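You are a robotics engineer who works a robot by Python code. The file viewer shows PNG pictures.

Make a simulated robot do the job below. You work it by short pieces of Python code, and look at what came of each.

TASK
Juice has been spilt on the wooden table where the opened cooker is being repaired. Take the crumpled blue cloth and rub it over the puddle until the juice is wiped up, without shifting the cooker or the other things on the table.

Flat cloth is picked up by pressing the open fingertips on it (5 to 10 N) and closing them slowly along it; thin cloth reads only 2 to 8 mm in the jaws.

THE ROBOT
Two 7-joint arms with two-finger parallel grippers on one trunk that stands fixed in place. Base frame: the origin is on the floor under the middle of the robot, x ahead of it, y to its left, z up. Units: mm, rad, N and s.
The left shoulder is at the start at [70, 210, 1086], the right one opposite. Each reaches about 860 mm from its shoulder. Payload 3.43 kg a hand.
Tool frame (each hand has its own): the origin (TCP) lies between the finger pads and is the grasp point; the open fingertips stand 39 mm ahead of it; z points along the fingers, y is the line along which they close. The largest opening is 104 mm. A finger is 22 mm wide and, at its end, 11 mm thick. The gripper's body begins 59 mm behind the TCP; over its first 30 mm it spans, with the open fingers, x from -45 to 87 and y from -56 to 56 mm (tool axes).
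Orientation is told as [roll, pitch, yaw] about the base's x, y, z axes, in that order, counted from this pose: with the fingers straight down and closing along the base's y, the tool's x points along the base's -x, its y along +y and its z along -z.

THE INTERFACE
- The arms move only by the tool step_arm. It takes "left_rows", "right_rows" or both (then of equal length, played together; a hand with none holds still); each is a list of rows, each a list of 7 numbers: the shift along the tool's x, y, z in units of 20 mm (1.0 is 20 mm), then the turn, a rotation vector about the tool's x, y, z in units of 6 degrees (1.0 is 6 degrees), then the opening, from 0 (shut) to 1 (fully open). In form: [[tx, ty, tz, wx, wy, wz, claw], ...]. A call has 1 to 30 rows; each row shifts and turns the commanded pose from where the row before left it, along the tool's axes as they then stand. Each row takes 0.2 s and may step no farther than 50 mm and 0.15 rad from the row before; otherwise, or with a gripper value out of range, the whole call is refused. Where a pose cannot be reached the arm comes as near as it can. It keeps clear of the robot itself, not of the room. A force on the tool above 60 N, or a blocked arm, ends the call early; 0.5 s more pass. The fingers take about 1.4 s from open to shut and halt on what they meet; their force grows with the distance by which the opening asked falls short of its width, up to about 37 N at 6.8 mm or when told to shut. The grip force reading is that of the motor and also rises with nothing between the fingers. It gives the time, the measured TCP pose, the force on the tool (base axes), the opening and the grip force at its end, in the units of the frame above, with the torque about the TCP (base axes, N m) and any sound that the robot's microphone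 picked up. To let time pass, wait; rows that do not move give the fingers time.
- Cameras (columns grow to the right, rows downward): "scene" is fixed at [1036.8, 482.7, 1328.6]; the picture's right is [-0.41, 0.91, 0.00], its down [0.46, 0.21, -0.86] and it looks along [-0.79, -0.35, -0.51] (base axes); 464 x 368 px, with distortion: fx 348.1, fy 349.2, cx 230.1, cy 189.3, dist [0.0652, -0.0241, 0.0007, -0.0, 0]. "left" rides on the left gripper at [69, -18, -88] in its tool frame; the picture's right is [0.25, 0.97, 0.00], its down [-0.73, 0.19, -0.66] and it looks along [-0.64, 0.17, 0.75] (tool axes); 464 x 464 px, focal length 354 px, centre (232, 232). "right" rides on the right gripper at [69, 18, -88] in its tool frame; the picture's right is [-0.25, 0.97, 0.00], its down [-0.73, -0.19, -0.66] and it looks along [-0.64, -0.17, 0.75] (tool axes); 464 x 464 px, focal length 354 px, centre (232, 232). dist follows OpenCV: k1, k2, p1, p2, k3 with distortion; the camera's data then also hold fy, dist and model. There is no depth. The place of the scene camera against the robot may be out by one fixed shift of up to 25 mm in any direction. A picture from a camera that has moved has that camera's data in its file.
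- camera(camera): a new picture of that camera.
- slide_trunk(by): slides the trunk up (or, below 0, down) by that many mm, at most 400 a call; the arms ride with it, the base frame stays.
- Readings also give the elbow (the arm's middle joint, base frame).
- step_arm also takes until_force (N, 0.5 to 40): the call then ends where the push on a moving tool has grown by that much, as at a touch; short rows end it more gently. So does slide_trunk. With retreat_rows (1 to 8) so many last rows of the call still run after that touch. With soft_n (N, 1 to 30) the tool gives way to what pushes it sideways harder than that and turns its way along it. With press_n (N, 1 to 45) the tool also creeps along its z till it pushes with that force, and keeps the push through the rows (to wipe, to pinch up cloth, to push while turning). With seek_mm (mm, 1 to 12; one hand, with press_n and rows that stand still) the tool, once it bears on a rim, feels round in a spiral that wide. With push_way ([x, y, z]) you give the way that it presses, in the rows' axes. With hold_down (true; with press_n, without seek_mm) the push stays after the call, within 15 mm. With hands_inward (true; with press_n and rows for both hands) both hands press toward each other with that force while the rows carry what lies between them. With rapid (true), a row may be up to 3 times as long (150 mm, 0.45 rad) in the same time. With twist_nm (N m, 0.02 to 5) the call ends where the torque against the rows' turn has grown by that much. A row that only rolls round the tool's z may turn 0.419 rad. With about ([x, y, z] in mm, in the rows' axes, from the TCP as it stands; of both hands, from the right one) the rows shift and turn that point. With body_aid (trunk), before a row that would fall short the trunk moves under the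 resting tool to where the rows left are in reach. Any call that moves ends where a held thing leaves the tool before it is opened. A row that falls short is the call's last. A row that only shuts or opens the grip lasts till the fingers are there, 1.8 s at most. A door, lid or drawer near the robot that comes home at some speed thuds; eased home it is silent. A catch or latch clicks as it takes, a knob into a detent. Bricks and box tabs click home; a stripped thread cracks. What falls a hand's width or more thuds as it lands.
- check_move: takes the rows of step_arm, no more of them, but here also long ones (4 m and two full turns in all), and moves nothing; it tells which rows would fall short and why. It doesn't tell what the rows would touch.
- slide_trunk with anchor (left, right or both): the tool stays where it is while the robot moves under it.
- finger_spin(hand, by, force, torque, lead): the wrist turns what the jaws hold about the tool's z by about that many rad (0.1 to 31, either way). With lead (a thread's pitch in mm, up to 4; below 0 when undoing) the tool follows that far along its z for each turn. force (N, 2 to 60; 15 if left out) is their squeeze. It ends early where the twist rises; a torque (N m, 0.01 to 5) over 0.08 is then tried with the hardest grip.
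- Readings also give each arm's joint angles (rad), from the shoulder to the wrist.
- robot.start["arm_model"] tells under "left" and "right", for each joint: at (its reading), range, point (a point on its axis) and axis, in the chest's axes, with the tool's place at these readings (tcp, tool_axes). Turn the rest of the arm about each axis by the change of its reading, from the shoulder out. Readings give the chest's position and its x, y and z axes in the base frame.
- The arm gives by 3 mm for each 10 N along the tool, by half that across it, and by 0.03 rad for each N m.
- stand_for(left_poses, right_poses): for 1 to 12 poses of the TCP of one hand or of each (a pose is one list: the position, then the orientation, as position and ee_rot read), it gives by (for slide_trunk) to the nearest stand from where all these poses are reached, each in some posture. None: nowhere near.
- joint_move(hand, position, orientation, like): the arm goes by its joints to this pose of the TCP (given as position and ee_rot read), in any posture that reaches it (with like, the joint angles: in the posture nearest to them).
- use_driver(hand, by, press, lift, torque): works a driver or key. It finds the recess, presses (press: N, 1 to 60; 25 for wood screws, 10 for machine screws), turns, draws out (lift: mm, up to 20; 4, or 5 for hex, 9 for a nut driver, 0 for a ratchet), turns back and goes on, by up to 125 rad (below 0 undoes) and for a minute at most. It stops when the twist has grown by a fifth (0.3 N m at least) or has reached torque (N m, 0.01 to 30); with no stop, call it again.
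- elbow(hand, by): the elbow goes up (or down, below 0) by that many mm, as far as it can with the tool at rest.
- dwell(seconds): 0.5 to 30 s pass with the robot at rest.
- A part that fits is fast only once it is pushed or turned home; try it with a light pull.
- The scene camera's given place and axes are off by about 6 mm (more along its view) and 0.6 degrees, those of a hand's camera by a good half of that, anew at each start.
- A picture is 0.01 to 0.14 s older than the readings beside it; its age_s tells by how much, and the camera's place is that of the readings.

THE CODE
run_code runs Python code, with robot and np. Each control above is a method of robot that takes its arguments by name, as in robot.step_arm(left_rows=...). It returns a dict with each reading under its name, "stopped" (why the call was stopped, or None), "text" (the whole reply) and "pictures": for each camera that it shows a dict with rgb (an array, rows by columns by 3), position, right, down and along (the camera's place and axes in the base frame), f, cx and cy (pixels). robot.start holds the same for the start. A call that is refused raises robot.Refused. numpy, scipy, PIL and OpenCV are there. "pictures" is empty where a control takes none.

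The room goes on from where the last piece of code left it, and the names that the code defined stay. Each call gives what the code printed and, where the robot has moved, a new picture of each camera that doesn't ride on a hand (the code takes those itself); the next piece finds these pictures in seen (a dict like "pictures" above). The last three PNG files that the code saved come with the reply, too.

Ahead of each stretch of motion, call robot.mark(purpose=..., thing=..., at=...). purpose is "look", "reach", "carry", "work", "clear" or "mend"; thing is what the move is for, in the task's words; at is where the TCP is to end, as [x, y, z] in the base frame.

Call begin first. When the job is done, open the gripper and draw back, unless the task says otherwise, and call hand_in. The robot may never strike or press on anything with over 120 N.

Request:
begin()

```text
The code runs in /workdir/runs/start0.
time_s: 0.0
left_position: [284.6, 432.8, 1028.0]
left_ee_rot: [-0.001, 0.003, 0.0]
left_force: [-0.3, 0.0, -0.6]
left_ft_torque: [0.0, 0.01, -0.05]
left_gripper_width: 103.9
left_grip_force: 0.1
left_joint angles: [0.23, 2.377, -0.115, 2.248, -1.133, 0.695, 2.262]
left_elbow: [38.1, 458.7, 1341.0]
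right_position: [541.3, -208.9, 991.5]
right_ee_rot: [0.0, 0.0, 0.001]
right_force: [0.1, -0.4, -0.4]
right_ft_torque: [0.01, 0.05, 0.02]
right_gripper_width: 103.9
right_grip_force: 0.0
right_joint angles: [2.18, 0.471, -2.016, 1.522, -1.461, 0.541, 2.529]
right_elbow: [348.8, -345.9, 1262.1]
trunk travel left (down, up): [-581.0, 359.0]
chest position: [3.7, 1.1, 1085.7]
chest axes: [[1.0, 0.0, -0.003], [0.0, 1.0, -0.0009], [0.003, 0.0009, 1.0]]
at 0 s; pictures: scene
```

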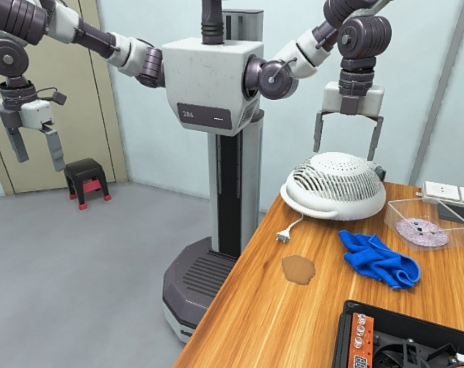

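```python
from PIL import Image
import cv2
print(robot.start.keys())
print(robot.start['arm_model'])
def save(p,name,s=2):
    im=Image.fromarray(p['rgb']); im=im.resize((im.width*s,im.height*s),Image.LANCZOS); im.save(name)
P={}
for c in ['scene','left','right']:
    r=robot.camera(camera=c); P[c]=r['pictures'][c]
    print(c,{k:v for k,v in P[c].items() if k!='rgb'})
    save(P[c],c+'.png',3 if c=='scene' else 2)
```

```text
dict_keys(['stopped', 'text', 'time_s', 'left_position', 'left_ee_rot', 'left_force', 'left_ft_torque', 'left_gripper_width', 'left_grip_force', 'left_joint angles', 'left_elbow', 'right_position', 'right_ee_rot', 'right_force', 'right_ft_torque', 'right_gripper_width', 'right_grip_force', 'right_joint angles', 'right_elbow', 'trunk travel left (down, up)', 'chest position', 'chest axes', 'pictures', 'arm_model'])
{'left': {'at': [0.23108, 2.37661, -0.11606, 2.24868, -1.13324, 0.69412, 2.26264], 'range': [[-1.15192, 2.96706], [-0.40143, 2.56563], [-2.56563, 2.56563], [0.03491, 2.51327], [-1.46608, 1.46608], [-2.00713, 2.00713], [-3.00197, 3.00197]], 'point': [[66.8, 137.9, 0.6], [66.8, 208.6, 0.6], [49.0, 282.3, 75.4], [37.2, 456.8, 254.7], [246.5, 392.4, 202.4], [277.7, 429.7, 144.3], [278.0, 429.8, 89.3]], 'axis': [[0.0, -1.0, -0.0009], [0.9727, -0.0002, 0.232], [0.1673, -0.6919, -0.7023], [0.047, 0.7171, -0.6954], [-0.4872, -0.5912, -0.6427], [-0.77, 0.6381, -0.0032], [-0.0049, -0.0008, 1.0]], 'slides': [False, False, False, False, False, False, False], 'tcp': [278.7, 429.9, -55.2], 'tool_axes': [[-1.0, 0.0002, -0.0049], [0.0002, 1.0, 0.0008], [0.0049, 0.0008, -1.0]]}, 'right': {'at': [2.18061, 0.47194, -2.01586, 1.52245, -1.46084, 0.54105, 2.52951], 'range': [[-1.15192, 2.96706], [-0.40143, 2.56563], [-2.56563, 2.56563], [0.03491, 2.51327], [-1.46608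, 1.46608], [-2.00713, 2.00713], [-3.00197, 3.00197]], 'point': [[66.8, -139.8, 0.3], [66.8, -210.5, 0.3], [144.4, -259.0, 54.8], [343.2, -347.8, 178.5], [502.3, -188.4, 174.0], [534.4, -210.7, 109.2], [534.6, -210.6, 54.2]], 'axis': [[0.0, -1.0, -0.0009], [0.5752, 0.0007, -0.818], [0.7286, -0.4551, 0.5119], [-0.359, 0.3826, 0.8513], [0.6995, -0.4935, 0.5169], [0.5747, 0.8184, 0.0035], [0.0038, 0.0016, -1.0]], 'slides': [False, False, False, False, False, False, False], 'tcp': [535.2, -210.4, -90.3], 'tool_axes': [[-1.0, 0.0002, -0.0038], [0.0002, 1.0, 0.0016], [0.0038, 0.0016, -1.0]]}}
scene {'position': array([1036.8,  482.7, 1328.6]), 'right': array([-0.4084,  0.9128,  0.    ]), 'down': array([ 0.462 ,  0.2067, -0.8624]), 'along': array([-0.7872, -0.3522, -0.5062]), 'f': 348.1, 'cx': 230.1, 'cy': 189.3, 'fy': 349.2, 'dist': array([ 0.0652, -0.0241,  0.0007, -0.    ,  0.    ]), 'model': 'radial', 'age_s': 0.111}
left {'position': array([ 217.3,  412.2, 1116.3]), 'right': array([-0.253 ,  0.9674, -0.    ]), 'down': array([0.7307, 0.1912, 0.6553]), 'along': array([ 0.634 ,  0.1657, -0.7553]), 'f': 353.7, 'cx': 232.0, 'cy': 232.0, 'age_s': 0.03}
right {'position': array([ 472. , -190.8, 1079.3]), 'right': array([ 0.2538,  0.9672, -0.0012]), 'down': array([ 0.7299, -0.1907,  0.6564]), 'along': array([ 0.6346, -0.1674, -0.7544]), 'f': 353.7, 'cx': 232.0, 'cy': 232.0, 'age_s': 0.026}
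at 0 s; pictures: scene.png, left.png, right.png
```

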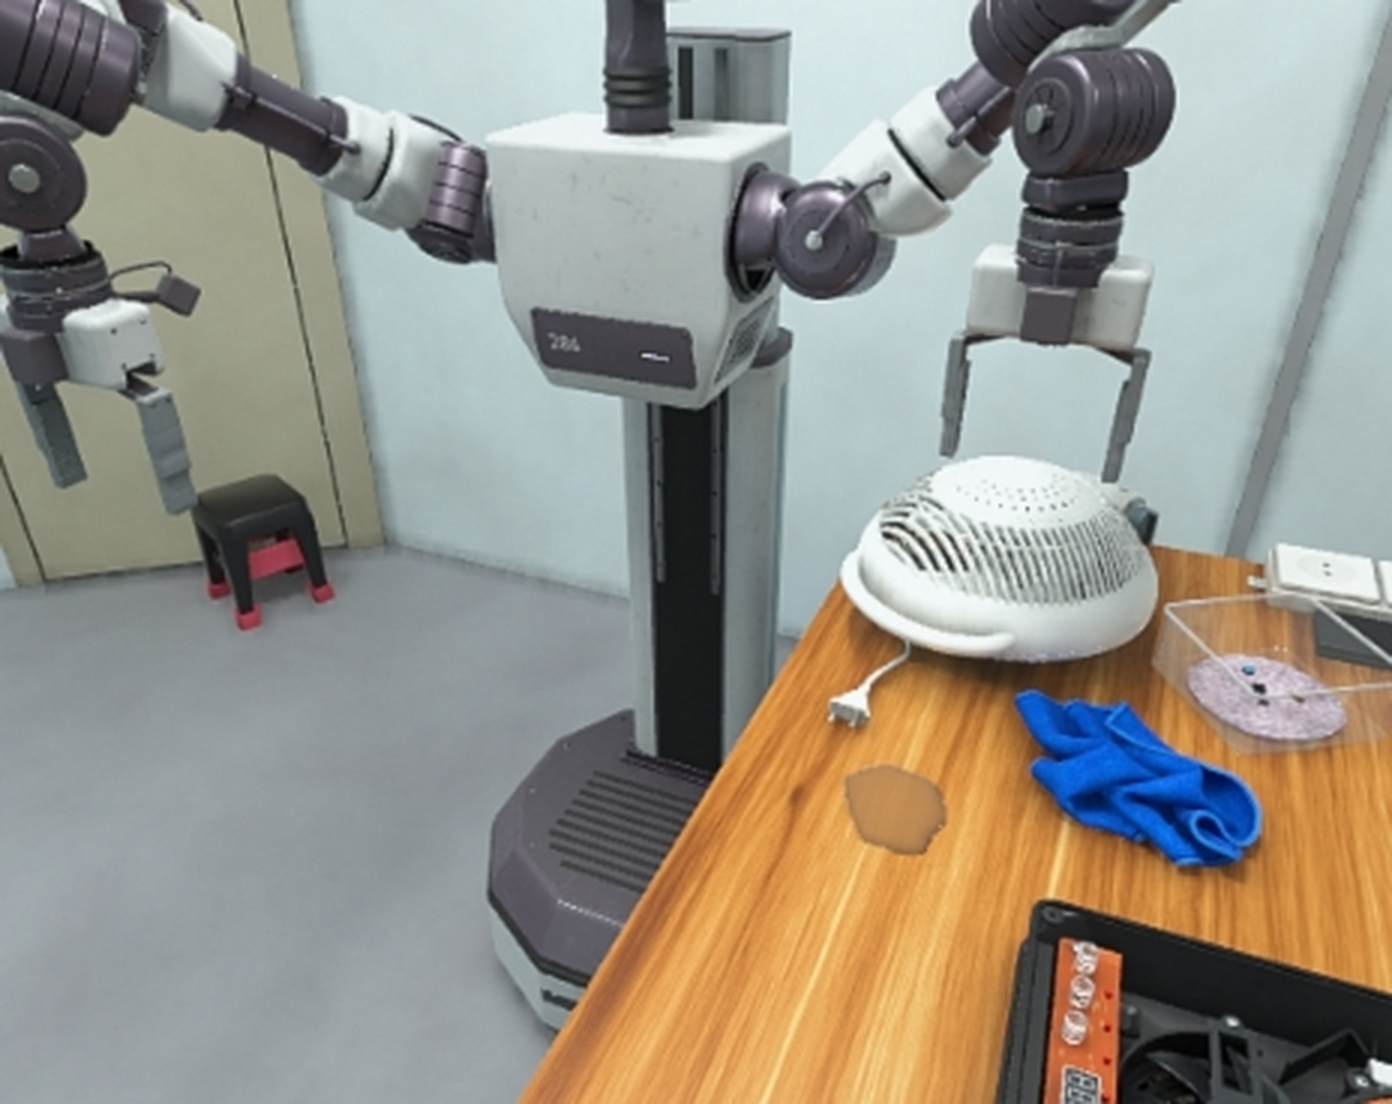

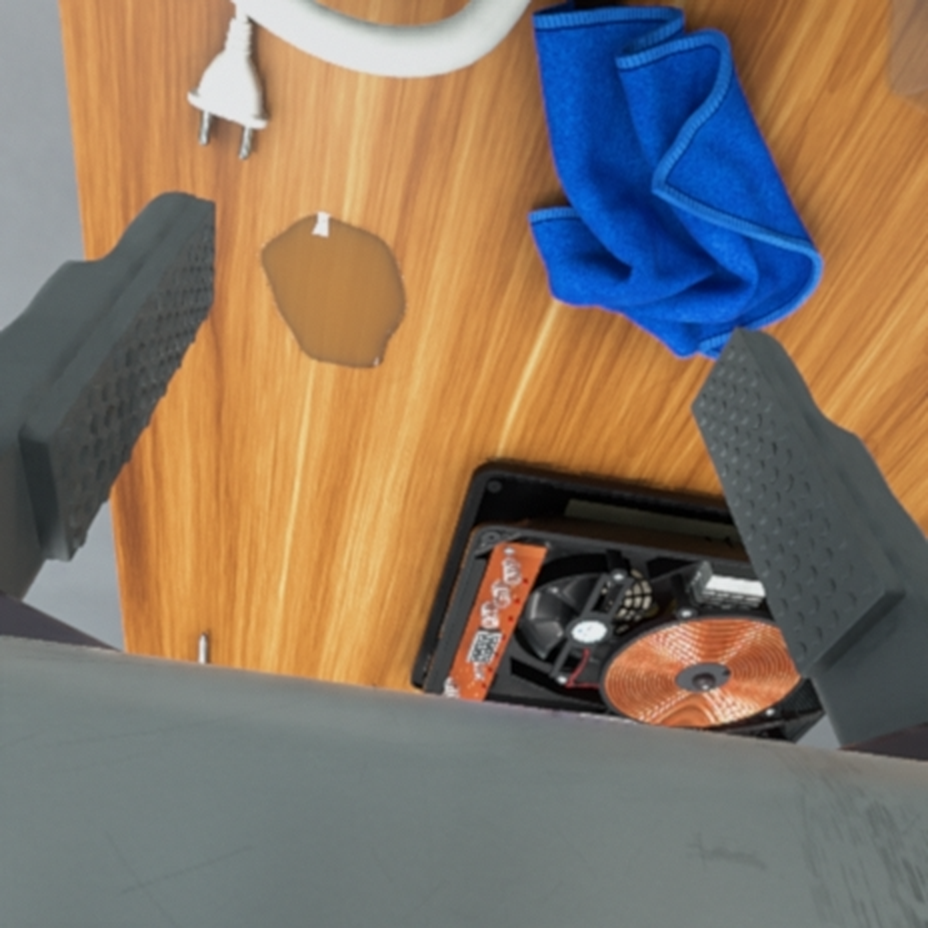

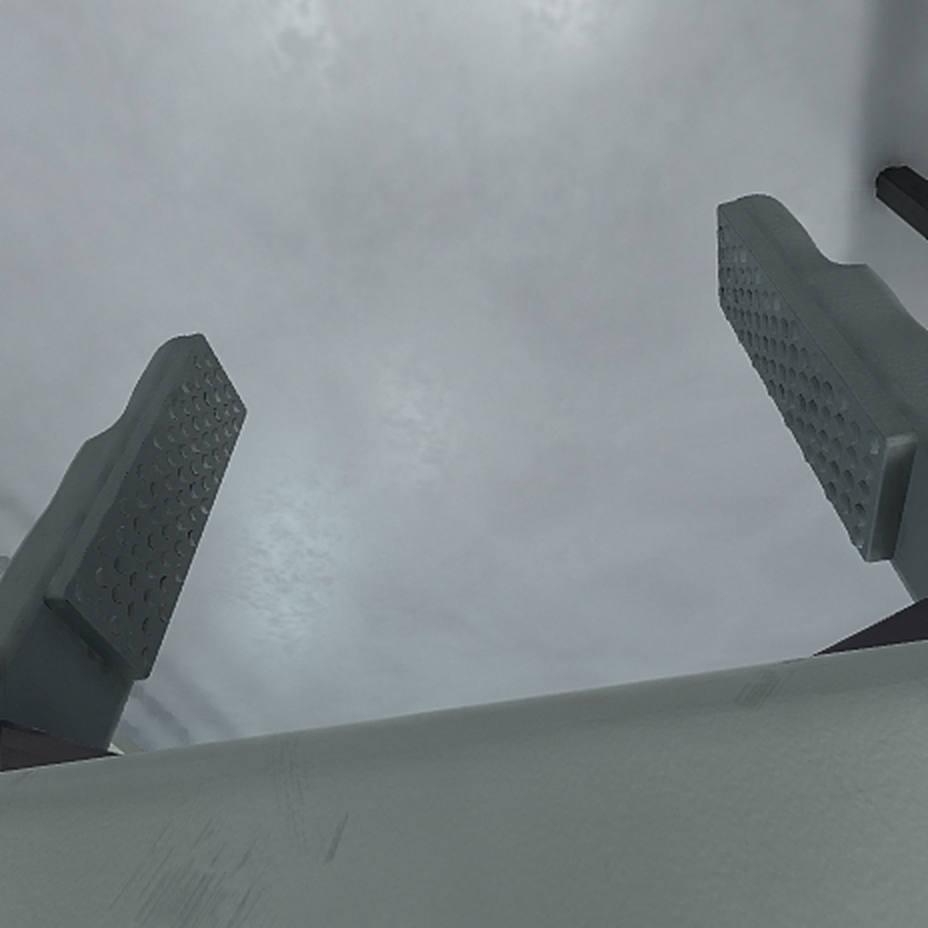

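```python
def ray(p,u,v):
    if 'dist' in p:
        K=np.array([[p['f'],0,p['cx']],[0,p['fy'],p['cy']],[0,0,1]])
        x,y=cv2.undistortPoints(np.array([[[u,v]]],float),K,p['dist'])[0,0]
    else:
        x,y=(u-p['cx'])/p['f'],(v-p['cy'])/p['f']
    d=p['along']+x*p['right']+y*p['down']; return np.array(p['position']),d/np.linalg.norm(d)
def tri(*obs):
    A=np.zeros((3,3));b=np.zeros(3);rs=[ray(*o) for o in obs]
    for o,d in rs:
        M=np.eye(3)-np.outer(d,d);A+=M;b+=M@o
    X=np.linalg.solve(A,b)
    return X.round(1),[round(float(np.linalg.norm(np.cross(X-o,d))),1) for o,d in rs]
def onz(p,u,v,z):
    o,d=ray(p,u,v); return (o+d*(z-o[2])/d[2]).round(1)
def proj(p,X):
    d=np.array(X,float)-p['position']; c=np.array([d@p['right'],d@p['down'],d@p['along']])
    if 'dist' in p:
        K=np.array([[p['f'],0,p['cx']],[0,p['fy'],p['cy']],[0,0,1]])
        return cv2.projectPoints(c[None],np.zeros(3),np.zeros(3),K,p['dist'])[0][0,0]
    return np.array([p['cx']+p['f']*c[0]/c[2],p['cy']+p['f']*c[1]/c[2]])
def crop(p,box,s,name):
    im=Image.fromarray(p['rgb']).crop(box); im=im.resize((im.width*s,im.height*s),Image.BICUBIC); im.save(name)
S,L=P['scene'],P['left']
def s3(u,v): return (S,(u+.5)/3-.5,(v+.5)/3-.5)
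def l2(u,v): return (L,(u+.5)/2-.5,(v+.5)/2-.5)
for n,a,b in [('prongA',(831,722),(203,143)),('prongB',(853,727),(244,158)),('puddle',(895,808),(335,291)),('cooker screw',(1052,913),(494,487)),('cloth corner',(1018,697),(534,15)),('cloth c2',(1033,765),(530,215))]:
    print(n,tri(s3(*a),l2(*b)))
crop(S,(260,200,440,320),7,'a.png'); crop(L,(230,0,440,200),5,'b.png')
```

```text
prongA (array([349.7, 312. , 766.2]), [7.2, 7.2])
prongB (array([350.8, 331.6, 768.5]), [7.3, 7.3])
puddle (array([415.3, 383.6, 755.7]), [5.6, 5.6])
cooker screw (array([504. , 503.2, 790.7]), [2.9, 2.9])
cloth corner (array([259.8, 447.9, 776.3]), [4.7, 4.7])
cloth c2 (array([340.3, 472.6, 773.5]), [4.9, 4.9])
at 0 s; pictures: a.png, b.png
```

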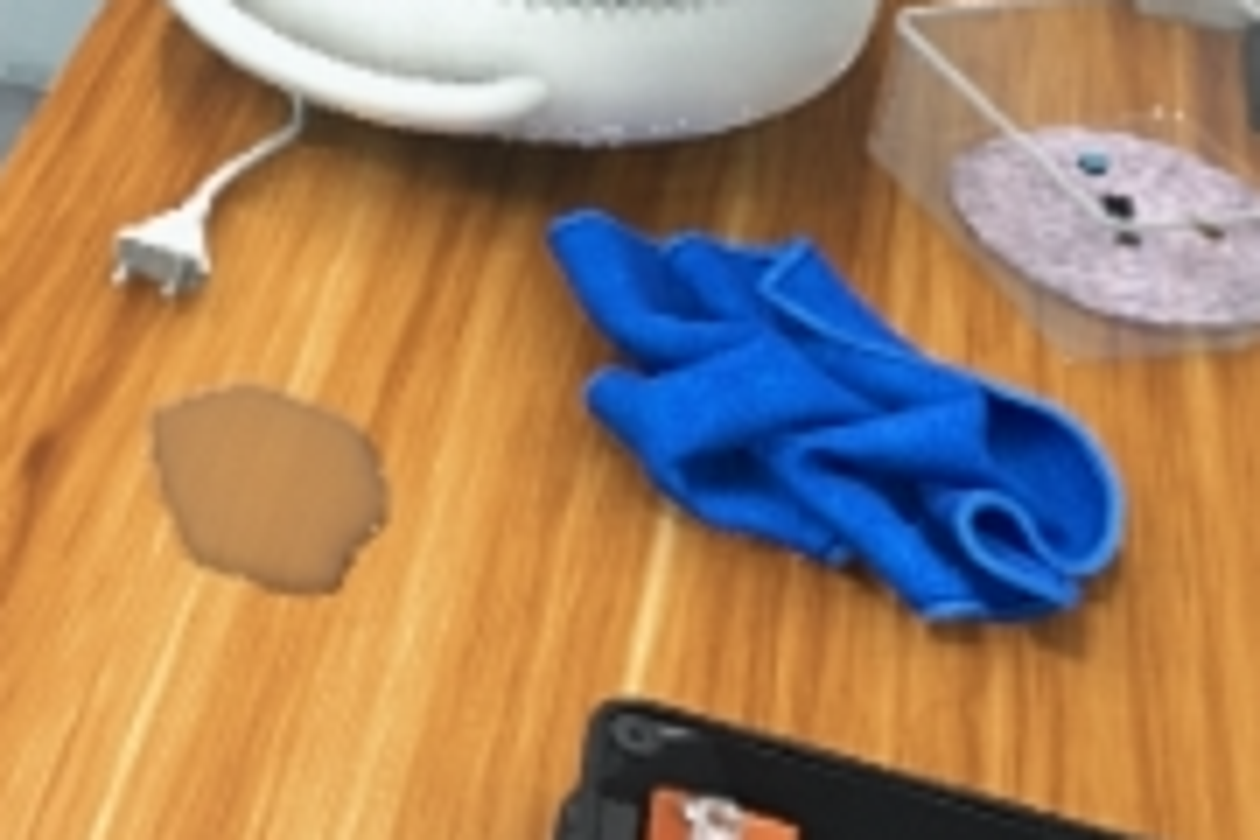

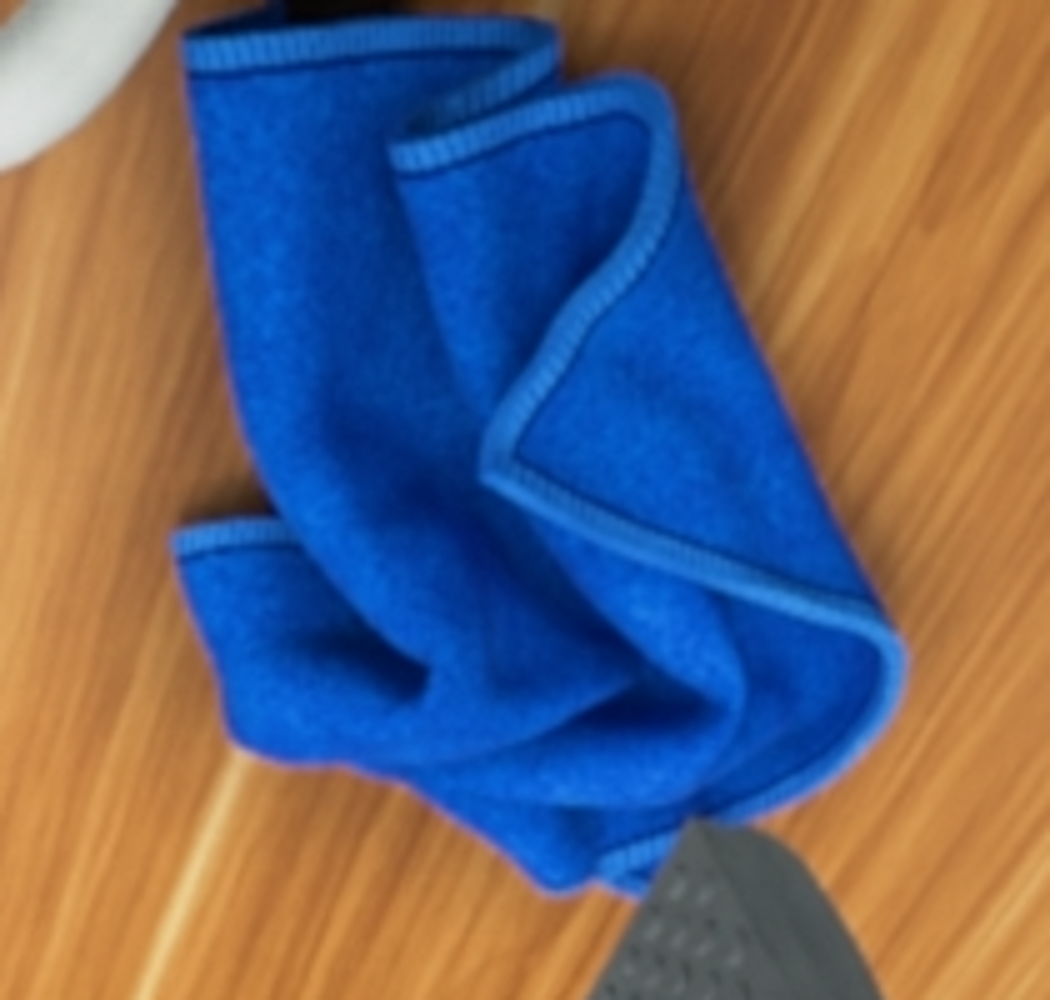

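```python
for n,X,uv in [('L-',[284.6,432.8-57,989],(947,455)),('L+',[284.6,432.8+57,989],(1110,482)),('R-',[541.3,-208.9-57,952.5],(70,486)),('R+',[541.3,-208.9+57,952.5],(180,511))]:
    print(n,(proj(S,X)+.5)*3-.5,uv)
from scipy.optimize import least_squares
from scipy.spatial.transform import Rotation as Rot
def adj(p,x):
    q=dict(p);R=Rot.from_rotvec(x[3:6]).as_matrix();q['position']=p['position']+x[:3]
    for k in['right','down','along']:q[k]=R@p[k]
    return q
known=[([284.6,432.8-57,989],(947,455)),([284.6,432.8+57,989],(1110,482)),([541.3,-208.9-57,952.5],(70,486)),([541.3,-208.9+57,952.5],(180,511))]
pairs=[((831,722),(203,143)),((853,727),(244,158)),((895,808),(335,291)),((1052,913),(494,487)),((846,778),(262,252)),((924,852),(378,365)),((1106,724),(655,189))]
def res(x):
    Sa=adj(S,x[:6]);La=adj(L,x[6:12]);r=[]
    for X,uv in known:r+=list((proj(Sa,X)-s3(*uv)[1:])/1.0)
    for i,(a,b) in enumerate(pairs):
        X=x[12+3*i:15+3*i]
        r+=list((proj(Sa,X)-s3(*a)[1:])/.7)+list((proj(La,X)-l2(*b)[1:])/1.0)
    r+=list(x[:3]/14)+list(x[3:6]/.008)+list(x[6:9]/2.5)+list(x[9:12]/.005)
    return r
x0=np.r_[np.zeros(12),np.concatenate([tri(s3(*a),l2(*b))[0] for a,b in pairs])]
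o=least_squares(res,x0);print(o.x[:12].round(4),o.cost);print(o.x[12:].reshape(-1,3).round(1))
Sa=adj(S,o.x[:6]);xS=o.x[:6]
def top(p,z,name,xr=(180,640),yr=(230,690),s=2):
    xs=np.arange(xr[0],xr[1],1/s);ys=np.arange(yr[0],yr[1],1/s)
    Y,X=np.meshgrid(ys,xs);D=np.stack([X,Y,np.full_like(X,z)],-1)-p['position']
    a=D@p['right']/(D@p['along']);b=D@p['down']/(D@p['along'])
    k=1
    if 'dist' in p:
        r2=a*a+b*b;k=1+p['dist'][0]*r2+p['dist'][1]*r2*r2
    im=cv2.remap(p['rgb'],(p['cx']+p['f']*a*k).astype('f4'),(p['cy']+p.get('fy',p['f'])*b*k).astype('f4'),cv2.INTER_CUBIC)
    raw=im.copy()
    for x in range((xr[0]//50+1)*50,xr[1],50):
        v=int((x-xr[0])*s);cv2.line(im,(0,v),(im.shape[1],v),(255,255,255),1);cv2.putText(im,'x%d'%x,(2,v-3),0,.5,(0,0,0),1)
    for y in range((yr[0]//50+1)*50,yr[1],50):
        u=int((y-yr[0])*s);cv2.line(im,(u,0),(u,im.shape[0]),(255,255,255),1);cv2.putText(im,'y%d'%y,(u+2,14),0,.5,(0,0,0),1)
    im=cv2.addWeighted(im,.6,raw,.4,0)
    Image.fromarray(im).save(name);return raw
top(Sa,752,'a.png');top(L,752,'b.png')
```

```text
L- [965.66109389 468.19631649] (947, 455)
L+ [1125.98769004  495.10289835] (1110, 482)
R- [ 85.09470377 494.15327967] (70, 486)
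R+ [195.24974491 521.86997963] (180, 511)
[ 2.1209e+00  8.9871e+00 -6.8141e+00 -1.2000e-03 -1.4000e-03 -6.3000e-03
 -5.1870e-01  3.7580e-01  1.9493e+00  1.0000e-04 -9.0000e-04  2.5000e-03] 3.3236692674166908
[[351.8 318.1 760.5]
 [353.1 337.9 762.4]
 [418.9 389.9 749.5]
 [510.4 510.9 785.1]
 [404.6 347.9 752.3]
 [459.2 421.9 753.6]
 [307.1 525.9 794. ]]
at 0 s; pictures: a.png, b.png
```

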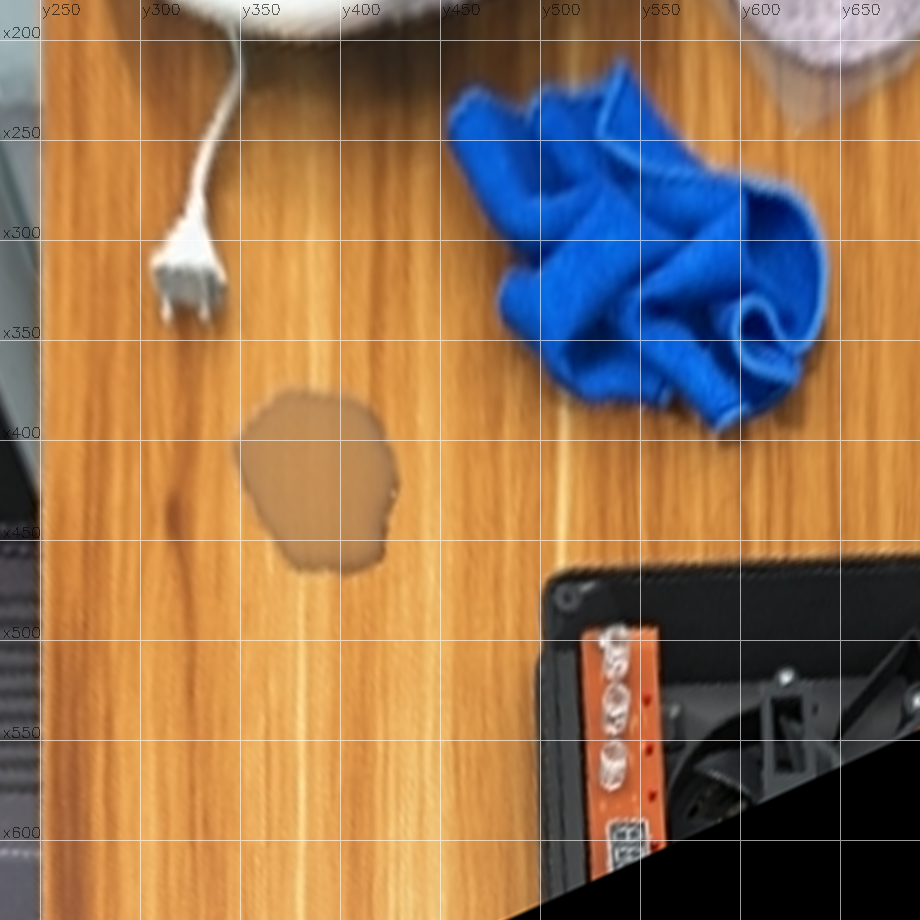

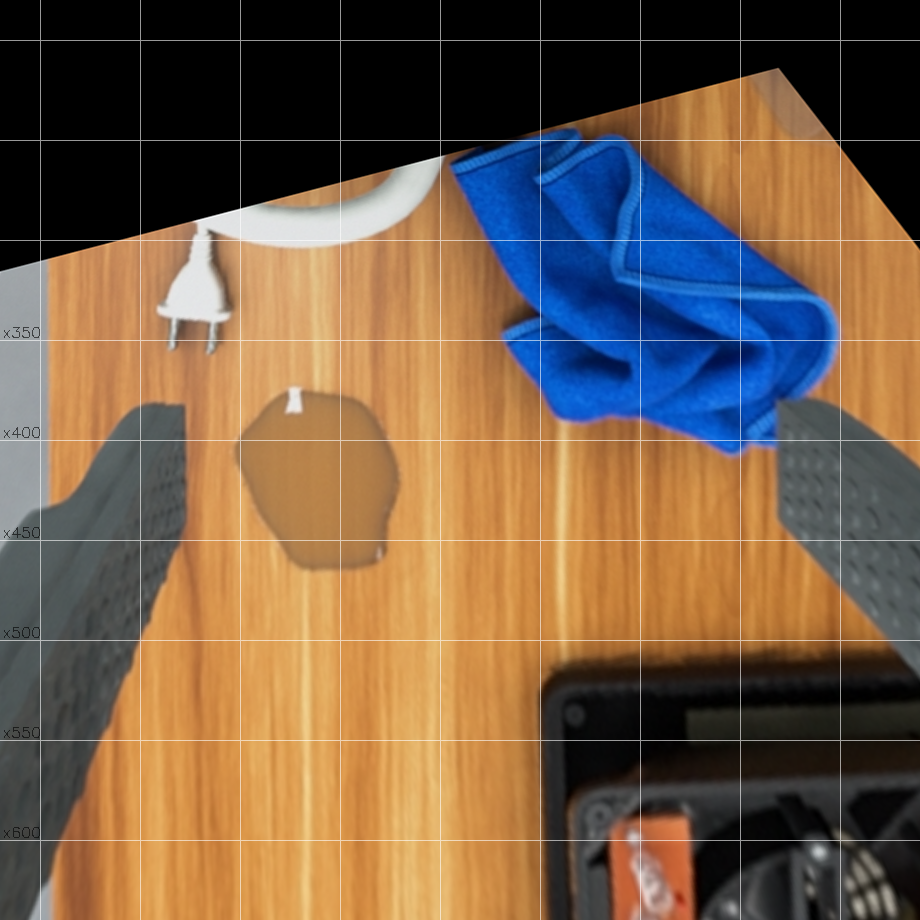

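```python
for z in (790,810,830):
    print(z,[onz(Sa,*s3(*uv)[1:],z) for uv in [(858,560),(1158,590),(1040,625),(930,635),(845,575),(1010,640)]], onz(L,*l2(410,55)[1:],z))
R0=np.diag([-1.,1,-1])
def Rof(e): return Rot.from_euler('xyz',e).as_matrix()@R0
st={'p':np.array(robot.start['left_position']),'R':Rof(robot.start['left_ee_rot'])}
def rows_for(path,p=None,R=None):
    p=st['p'].copy() if p is None else np.array(p,float);R=st['R'].copy() if R is None else R;rows=[]
    for q,Q,c in path:
        q=np.array(q,float)
        rows.append([*(R.T@(q-p)/20),*(Rot.from_matrix(R.T@Q).as_rotvec()/np.radians(6)),c]);p,R=q,Q
    return [[float(v) for v in r] for r in rows]
Y=lambda d:Rof([0,0,np.radians(d)])
for yw in (126,100,-45,-10):
    path=[([325,550,900],Y(51),1),([325,550,792],Y(51),1),([325,550,860],Y(51),1),([420,390,860],Y(yw),1),([420,390,795],Y(yw),1)]
    print(yw,robot.check_move(left_rows=rows_for(path))['text'])
```

```text
790 [array([127.4, 275. , 790. ]), array([ 68.7, 552.9, 790. ]), array([176.2, 459.4, 790. ]), array([232.7, 371.7, 790. ]), array([161.4, 271.4, 790. ]), array([211.9, 438.5, 790. ])] [283.6 406.6 790. ]
810 [array([161.7, 283.1, 810. ]), array([105.1, 550.6, 810. ]), array([208.7, 460.6, 810. ]), array([263. , 376.2, 810. ]), array([194.4, 279.7, 810. ]), array([243. , 440.5, 810. ])] [279.5 406.9 810. ]
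830 [array([196. , 291.3, 830. ]), array([141.6, 548.3, 830. ]), array([241.1, 461.8, 830. ]), array([293.3, 380.8, 830. ]), array([227.4, 288. , 830. ]), array([274.1, 442.5, 830. ])] [275.5 407.3 830. ]
126 left hand would fall short: row 4, 5 (row 4: joint 5, 7 at its end (1 is at the shoulder); short by 158.0 mm and 1.1 rad; another posture of the arm reaches the last pose; with body_aid the robot looks for a place from which the rows are in reach)
100 left hand would fall short: row 4, 5 (row 4: joint 5, 7 at its end (1 is at the shoulder); short by 150.0 mm and 0.698 rad; another posture of the arm reaches the last pose; with body_aid the robot looks for a place from which the rows are in reach)
-45 every row is in reach
-10 every row is in reach
at 0 s; pictures: scene
```

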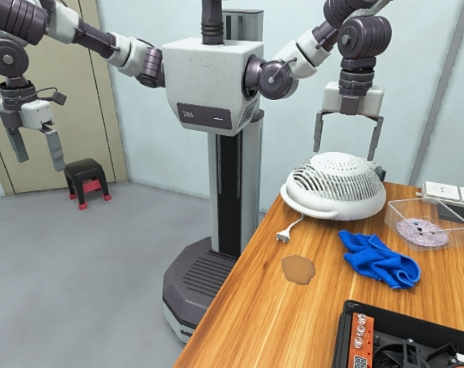

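```python
st['yaw']=0.;st['c']=1.
def seg(p0,y0,p1,y1,n,c0,c1,ease=True):
    out=[]
    for i in range(1,n+1):
        t=i/n;s=(1-np.cos(np.pi*t))/2 if ease else t
        out.append((np.array(p0,float)*(1-s)+np.array(p1,float)*s,Y(y0+(y1-y0)*s),c0+(c1-c0)*t))
    return out
def show(r):
    print({k:r[k] for k in ['stopped','time_s','left_position','left_ee_rot','left_force','left_ft_torque','left_gripper_width','left_grip_force','left_joint angles','left_elbow'] if k in r})
def go(path,**kw):
    r=robot.step_arm(left_rows=rows_for(path),**kw)
    st['p'],st['R'],st['c']=np.array(path[-1][0],float),path[-1][1],path[-1][2]
    show(r);return r
path=seg(st['p'],0,[325,548,900],48,8,1,1)
print(robot.check_move(left_rows=rows_for(path))['text'])
robot.mark(purpose='reach',thing='crumpled blue cloth',at=[325,548,795])
r=go(path)
L1=robot.camera(camera='left')['pictures']['left'];save(L1,'left.png');top(L1,775,'b.png')
```

```text
every row is in reach
Traceback (most recent call last):
  File "code5", line 17, in <module>
    r=go(path)
  File "code5", line 11, in go
    r=robot.step_arm(left_rows=rows_for(path),**kw)
Refused: row 4 steps farther than a row can; nothing moved
at 0 s; pictures: scene
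```

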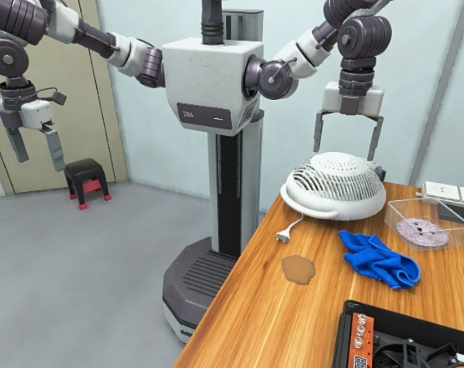

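```python
path=seg(st['p'],0,[325,548,900],48,10,1,1)
r=go(path)
L1=robot.camera(camera='left')['pictures']['left'];save(L1,'left.png');top(L1,775,'b.png')
```

```text
{'stopped': None, 'time_s': 2.5, 'left_position': [327.2, 549.4, 901.7], 'left_ee_rot': [-0.005, -0.001, 0.837], 'left_force': [0.5, -0.6, 0.1], 'left_ft_torque': [0.0, 0.02, -0.01], 'left_gripper_width': 103.9, 'left_grip_force': 0.0, 'left_joint angles': [0.016, 2.039, -0.267, 1.878, -1.18, 0.372, 2.723], 'left_elbow': [95.1, 530.7, 1240.5]}
at 3 s; pictures: scene, left.png, b.png
```

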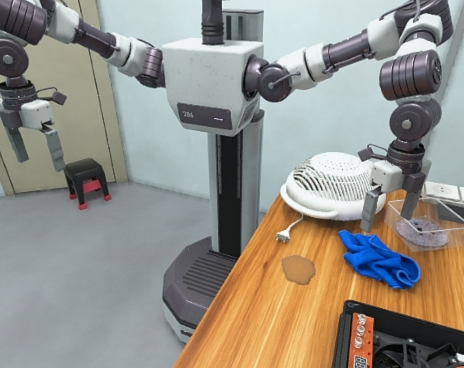

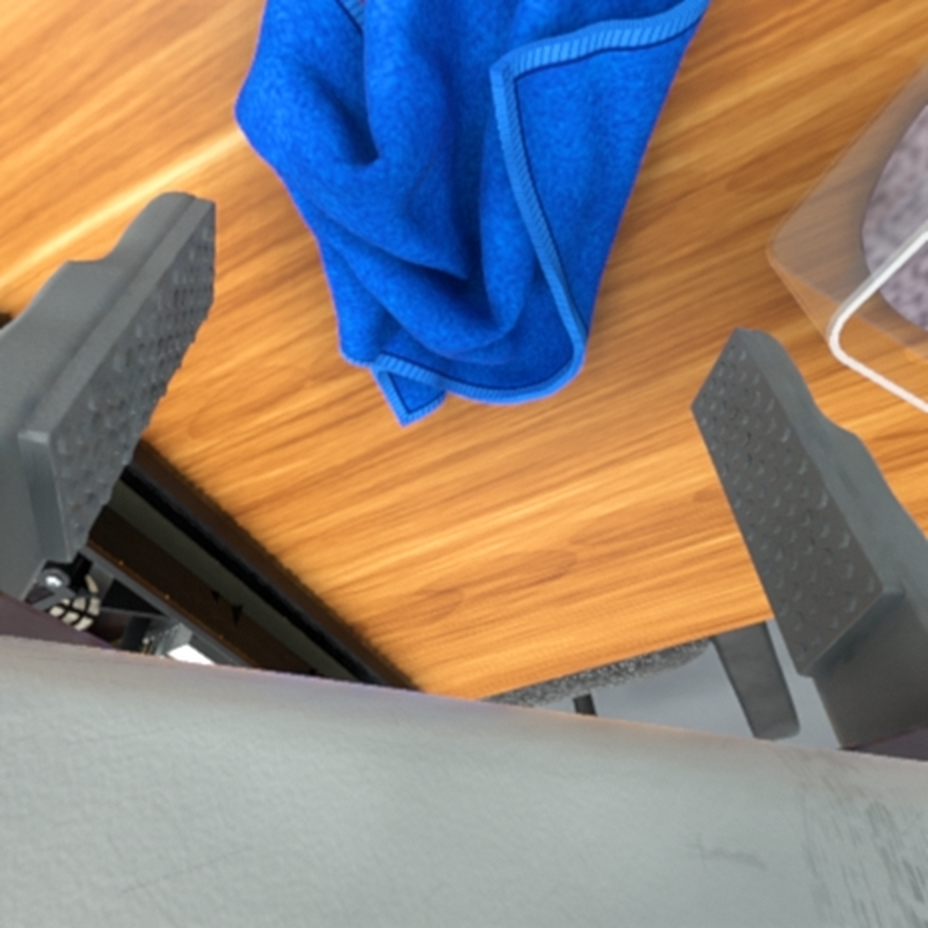

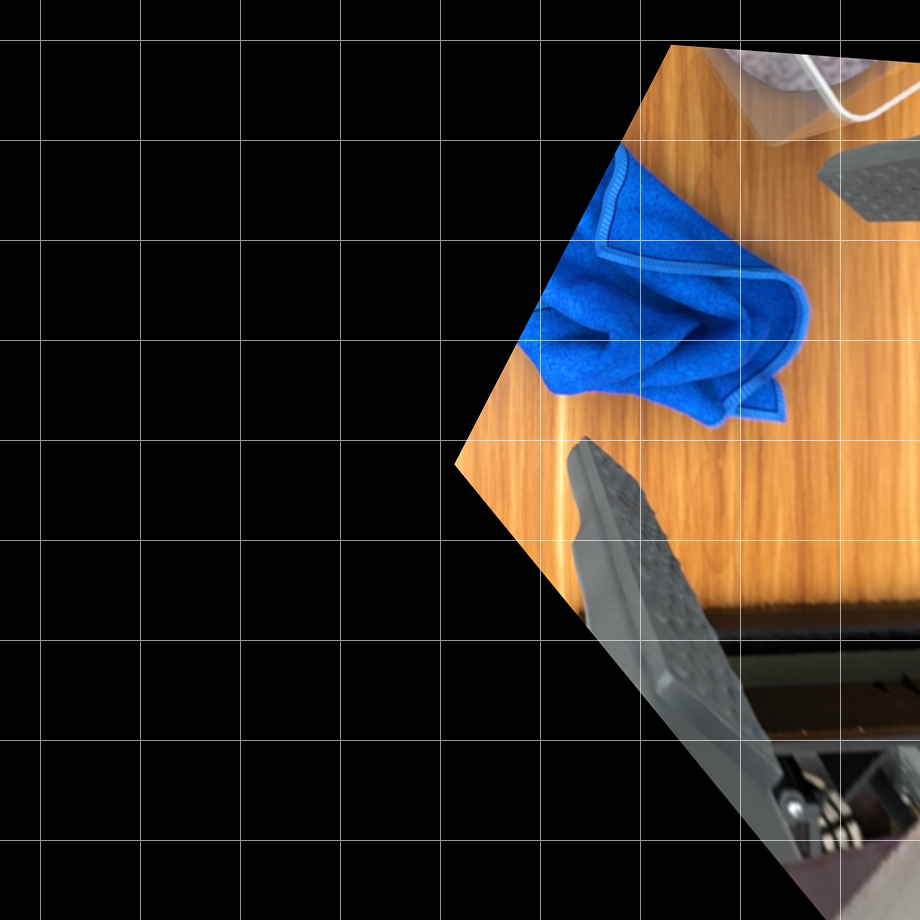

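```python
def q2(p,u,v): return (p,(u+.5)/2-.5,(v+.5)/2-.5)
for n,a,b in [('hem corner',(653,190),(491,69)),('fold',(630,274),(377,158)),('fold2',(717,272),(468,277)),('hemend',(700,347),(378,358)),('left',(552,296),(236,112)),('right',(820,260),(585,350)),('bot',(683,357),(345,358))]:
    print(n,tri(q2(L,*a),q2(L1,*b)))
def blue(im):
    im=im.astype(int);return (im[...,2]-im[...,0]>50)
ims=[]
for z in (757,770,785):
    ms=[]
    for p in (Sa,L,L1):
        t=top(p,z,'t.png',(220,440),(430,660),2);ms.append(blue(t)|(t.sum(-1)==0))
    m=(ms[0]&ms[1]&ms[2]);im=top(L,z,'t.png',(220,440),(430,660),2);im[~m]//=3
    idx=np.argwhere(m)/2+[220,430];w,V=np.linalg.eigh(np.cov(idx.T));print(z,idx.mean(0),np.sqrt(w),V[:,1])
    R=Y(48)
    for sg in(1,-1):
        pts=[np.array([327,549,0])+R@[a,sg*b,0] for a,b in[(-11,52),(11,52),(11,63),(-11,63)]]
        cv2.polylines(im,[np.array([[(q[1]-430)*2,(q[0]-220)*2] for q in pts],np.int32)],True,(255,255,0),1)
    ims.append(im)
Image.fromarray(np.hstack(ims)).save('t.png')
```

```text
hem corner (array([306.3, 523.6, 796.8]), [1.0, 1.0])
fold (array([338. , 523.8, 815.2]), [2.1, 2.1])
fold2 (array([336.1, 570.6, 794.6]), [0.3, 0.3])
hemend (array([363.5, 568.8, 821. ]), [0.8, 0.8])
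left (array([382.6, 506.3, 761. ]), [1.8, 1.8])
right (array([312.8, 603.1, 809.8]), [2.2, 2.2])
bot (array([388.7, 581.3, 785.8]), [0.9, 0.9])
757 [317.50685341 545.84894002] [29.09709907 53.00102768] [0.67561095 0.73725833]
770 [321.70736601 545.38631192] [28.13886801 48.04473551] [0.58149142 0.81355254]
785 [327.27243053 543.44815618] [24.38264508 42.03760498] [0.47332805 0.88088623]
at 3 s; pictures: t.png
```

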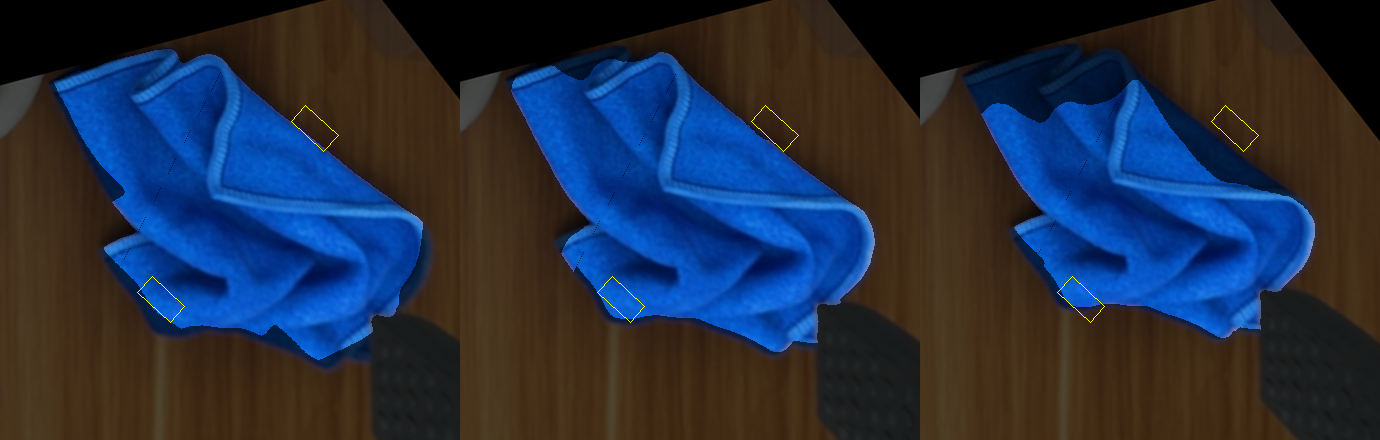

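```python
def sync(r):
    st['p']=np.array(r['left_position']);st['R']=Rof(r['left_ee_rot'])
sync(r)
robot.mark(purpose='reach',thing='crumpled blue cloth',at=[331,548,799])
r=go(seg(st['p'],48,[331,548,838],48,4,1,1))
r=go(seg(st['p'],48,[331,548,799],48,8,1,1,False),until_force=6);sync(r)
print(r['text'])
L2=robot.camera(camera='left')['pictures']['left'];save(L2,'left.png')
crop(robot.camera(camera='scene')['pictures']['scene'],(254,140,464,340),5,'a.png')
```

```text
{'stopped': None, 'time_s': 4.5, 'left_position': [329.0, 544.3, 838.2], 'left_ee_rot': [0.002, -0.002, 0.836], 'left_force': [-0.1, -0.6, -0.3], 'left_ft_torque': [-0.01, -0.04, 0.0], 'left_gripper_width': 103.9, 'left_grip_force': 0.0, 'left_joint angles': [-0.11, 1.932, -0.243, 1.881, -1.121, 0.229, 2.747], 'left_elbow': [111.3, 542.7, 1198.1]}
{'stopped': None, 'time_s': 6.5, 'left_position': [329.5, 545.5, 798.7], 'left_ee_rot': [0.002, -0.002, 0.836], 'left_force': [-0.4, 0.0, 1.4], 'left_ft_torque': [-0.03, -0.08, 0.01], 'left_gripper_width': 103.5, 'left_grip_force': 0.1, 'left_joint angles': [-0.225, 1.861, -0.195, 1.855, -1.08, 0.15, 2.737], 'left_elbow': [122.6, 549.4, 1172.9]}
time_s: 6.5
left_position: [329.5, 545.5, 798.7]
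left_ee_rot: [0.002, -0.002, 0.836]
left_force: [-0.4, 0.0, 1.4]
left_ft_torque: [-0.03, -0.08, 0.01]
left_gripper_width: 103.5
left_grip_force: 0.1
left_joint angles: [-0.225, 1.861, -0.195, 1.855, -1.08, 0.15, 2.737]
left_elbow: [122.6, 549.4, 1172.9]
right_position: [541.3, -209.3, 991.6]
right_ee_rot: [-0.002, 0.001, 0.001]
right_force: [-0.3, 0.1, 1.1]
right_ft_torque: [0.01, 0.04, 0.03]
right_gripper_width: 103.9
right_grip_force: 0.0
right_joint angles: [2.182, 0.473, -2.016, 1.522, -1.463, 0.541, 2.527]
right_elbow: [348.8, -345.9, 1262.1]
left joints allow a turn about the tool's z of: [6.109, -0.349]
trunk travel left (down, up): [-581.0, 359.0]
chest position: [4.0, 1.6, 1085.3]
chest axes: [[1.0, 0.0, -0.0033], [-0.0001, 1.0, -0.0014], [0.0033, 0.0014, 1.0]]
at 7 s; pictures: scene, left.png, a.png
```

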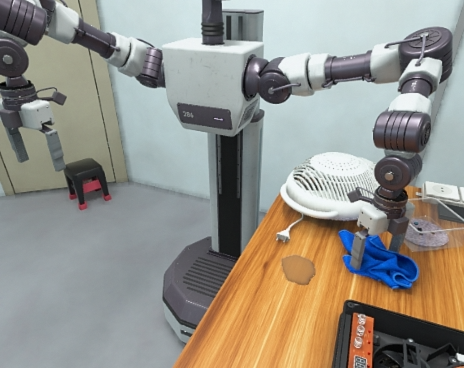

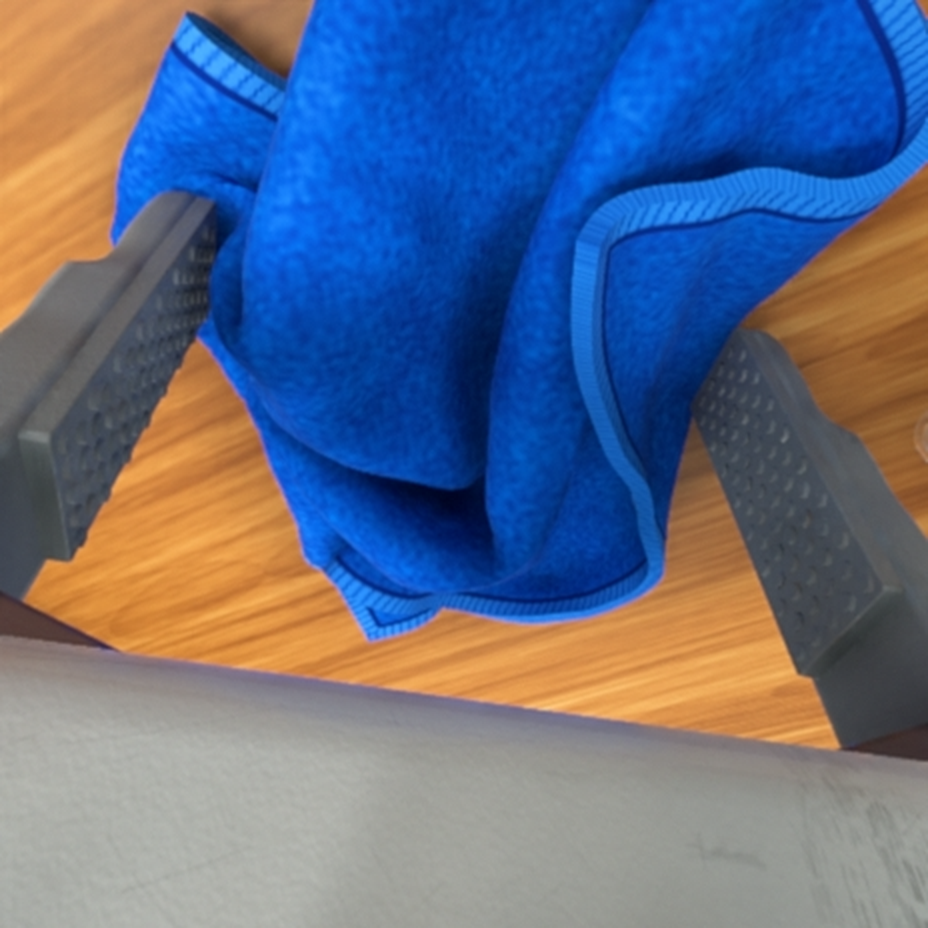

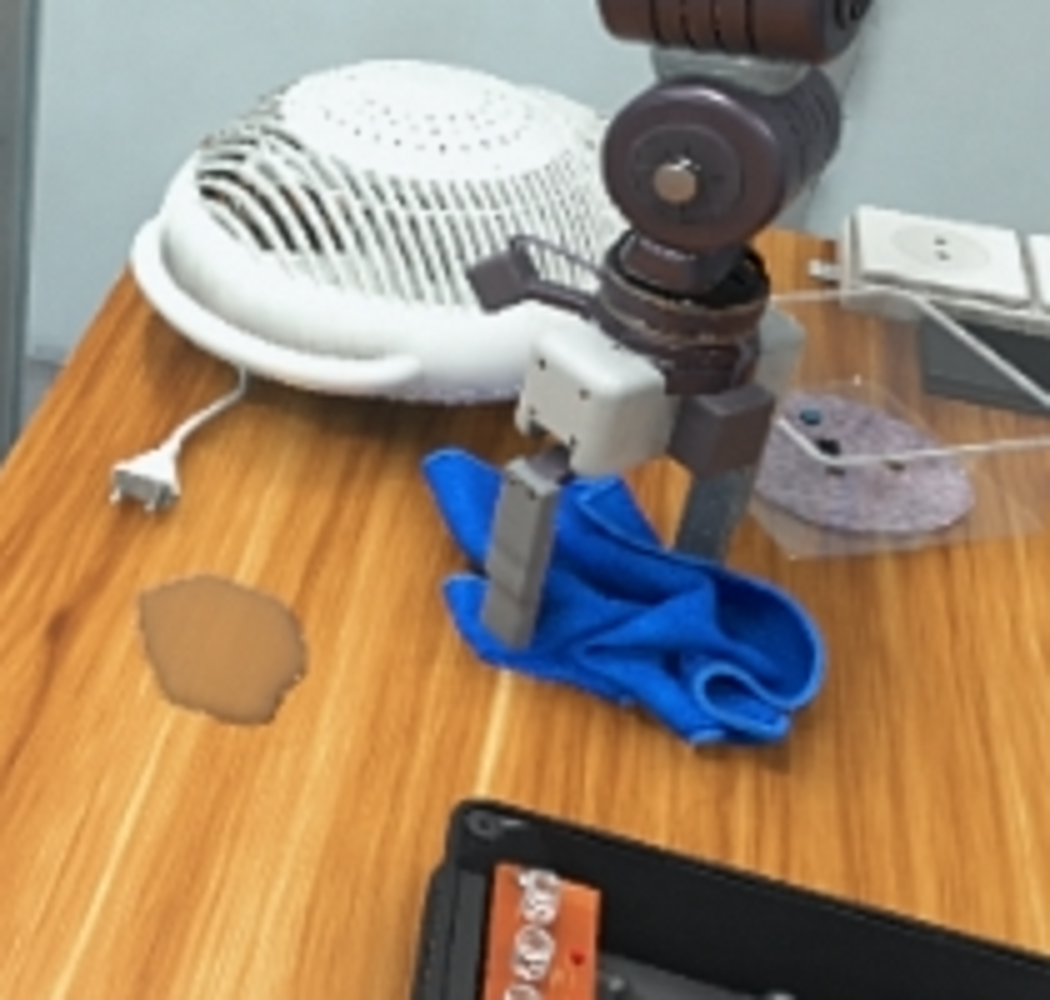

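```python
robot.mark(purpose='reach',thing='crumpled blue cloth',at=[330,546,799])
r=robot.step_arm(left_rows=[[0,0,0,0,0,0,float(c)] for c in np.linspace(.9,0,10)]);show(r);sync(r)
def look():
    global Lc,Sc
    Lc=robot.camera(camera='left')['pictures']['left'];save(Lc,'left.png')
    Sc=adj(robot.camera(camera='scene')['pictures']['scene'],xS);crop(Sc,(214,148,464,368),4,'a.png')
look()
```

```text
{'stopped': None, 'time_s': 43.1, 'left_position': [329.3, 545.4, 798.3], 'left_ee_rot': [0.004, 0.0, 0.834], 'left_force': [-0.5, 0.4, -0.2], 'left_ft_torque': [-0.04, -0.03, -0.05], 'left_gripper_width': 13.2, 'left_grip_force': 32.4, 'left_joint angles': [-0.241, 1.871, -0.197, 1.855, -1.065, 0.155, 2.738], 'left_elbow': [125.3, 548.3, 1176.7]}
at 43 s; pictures: scene, left.png, a.png
```

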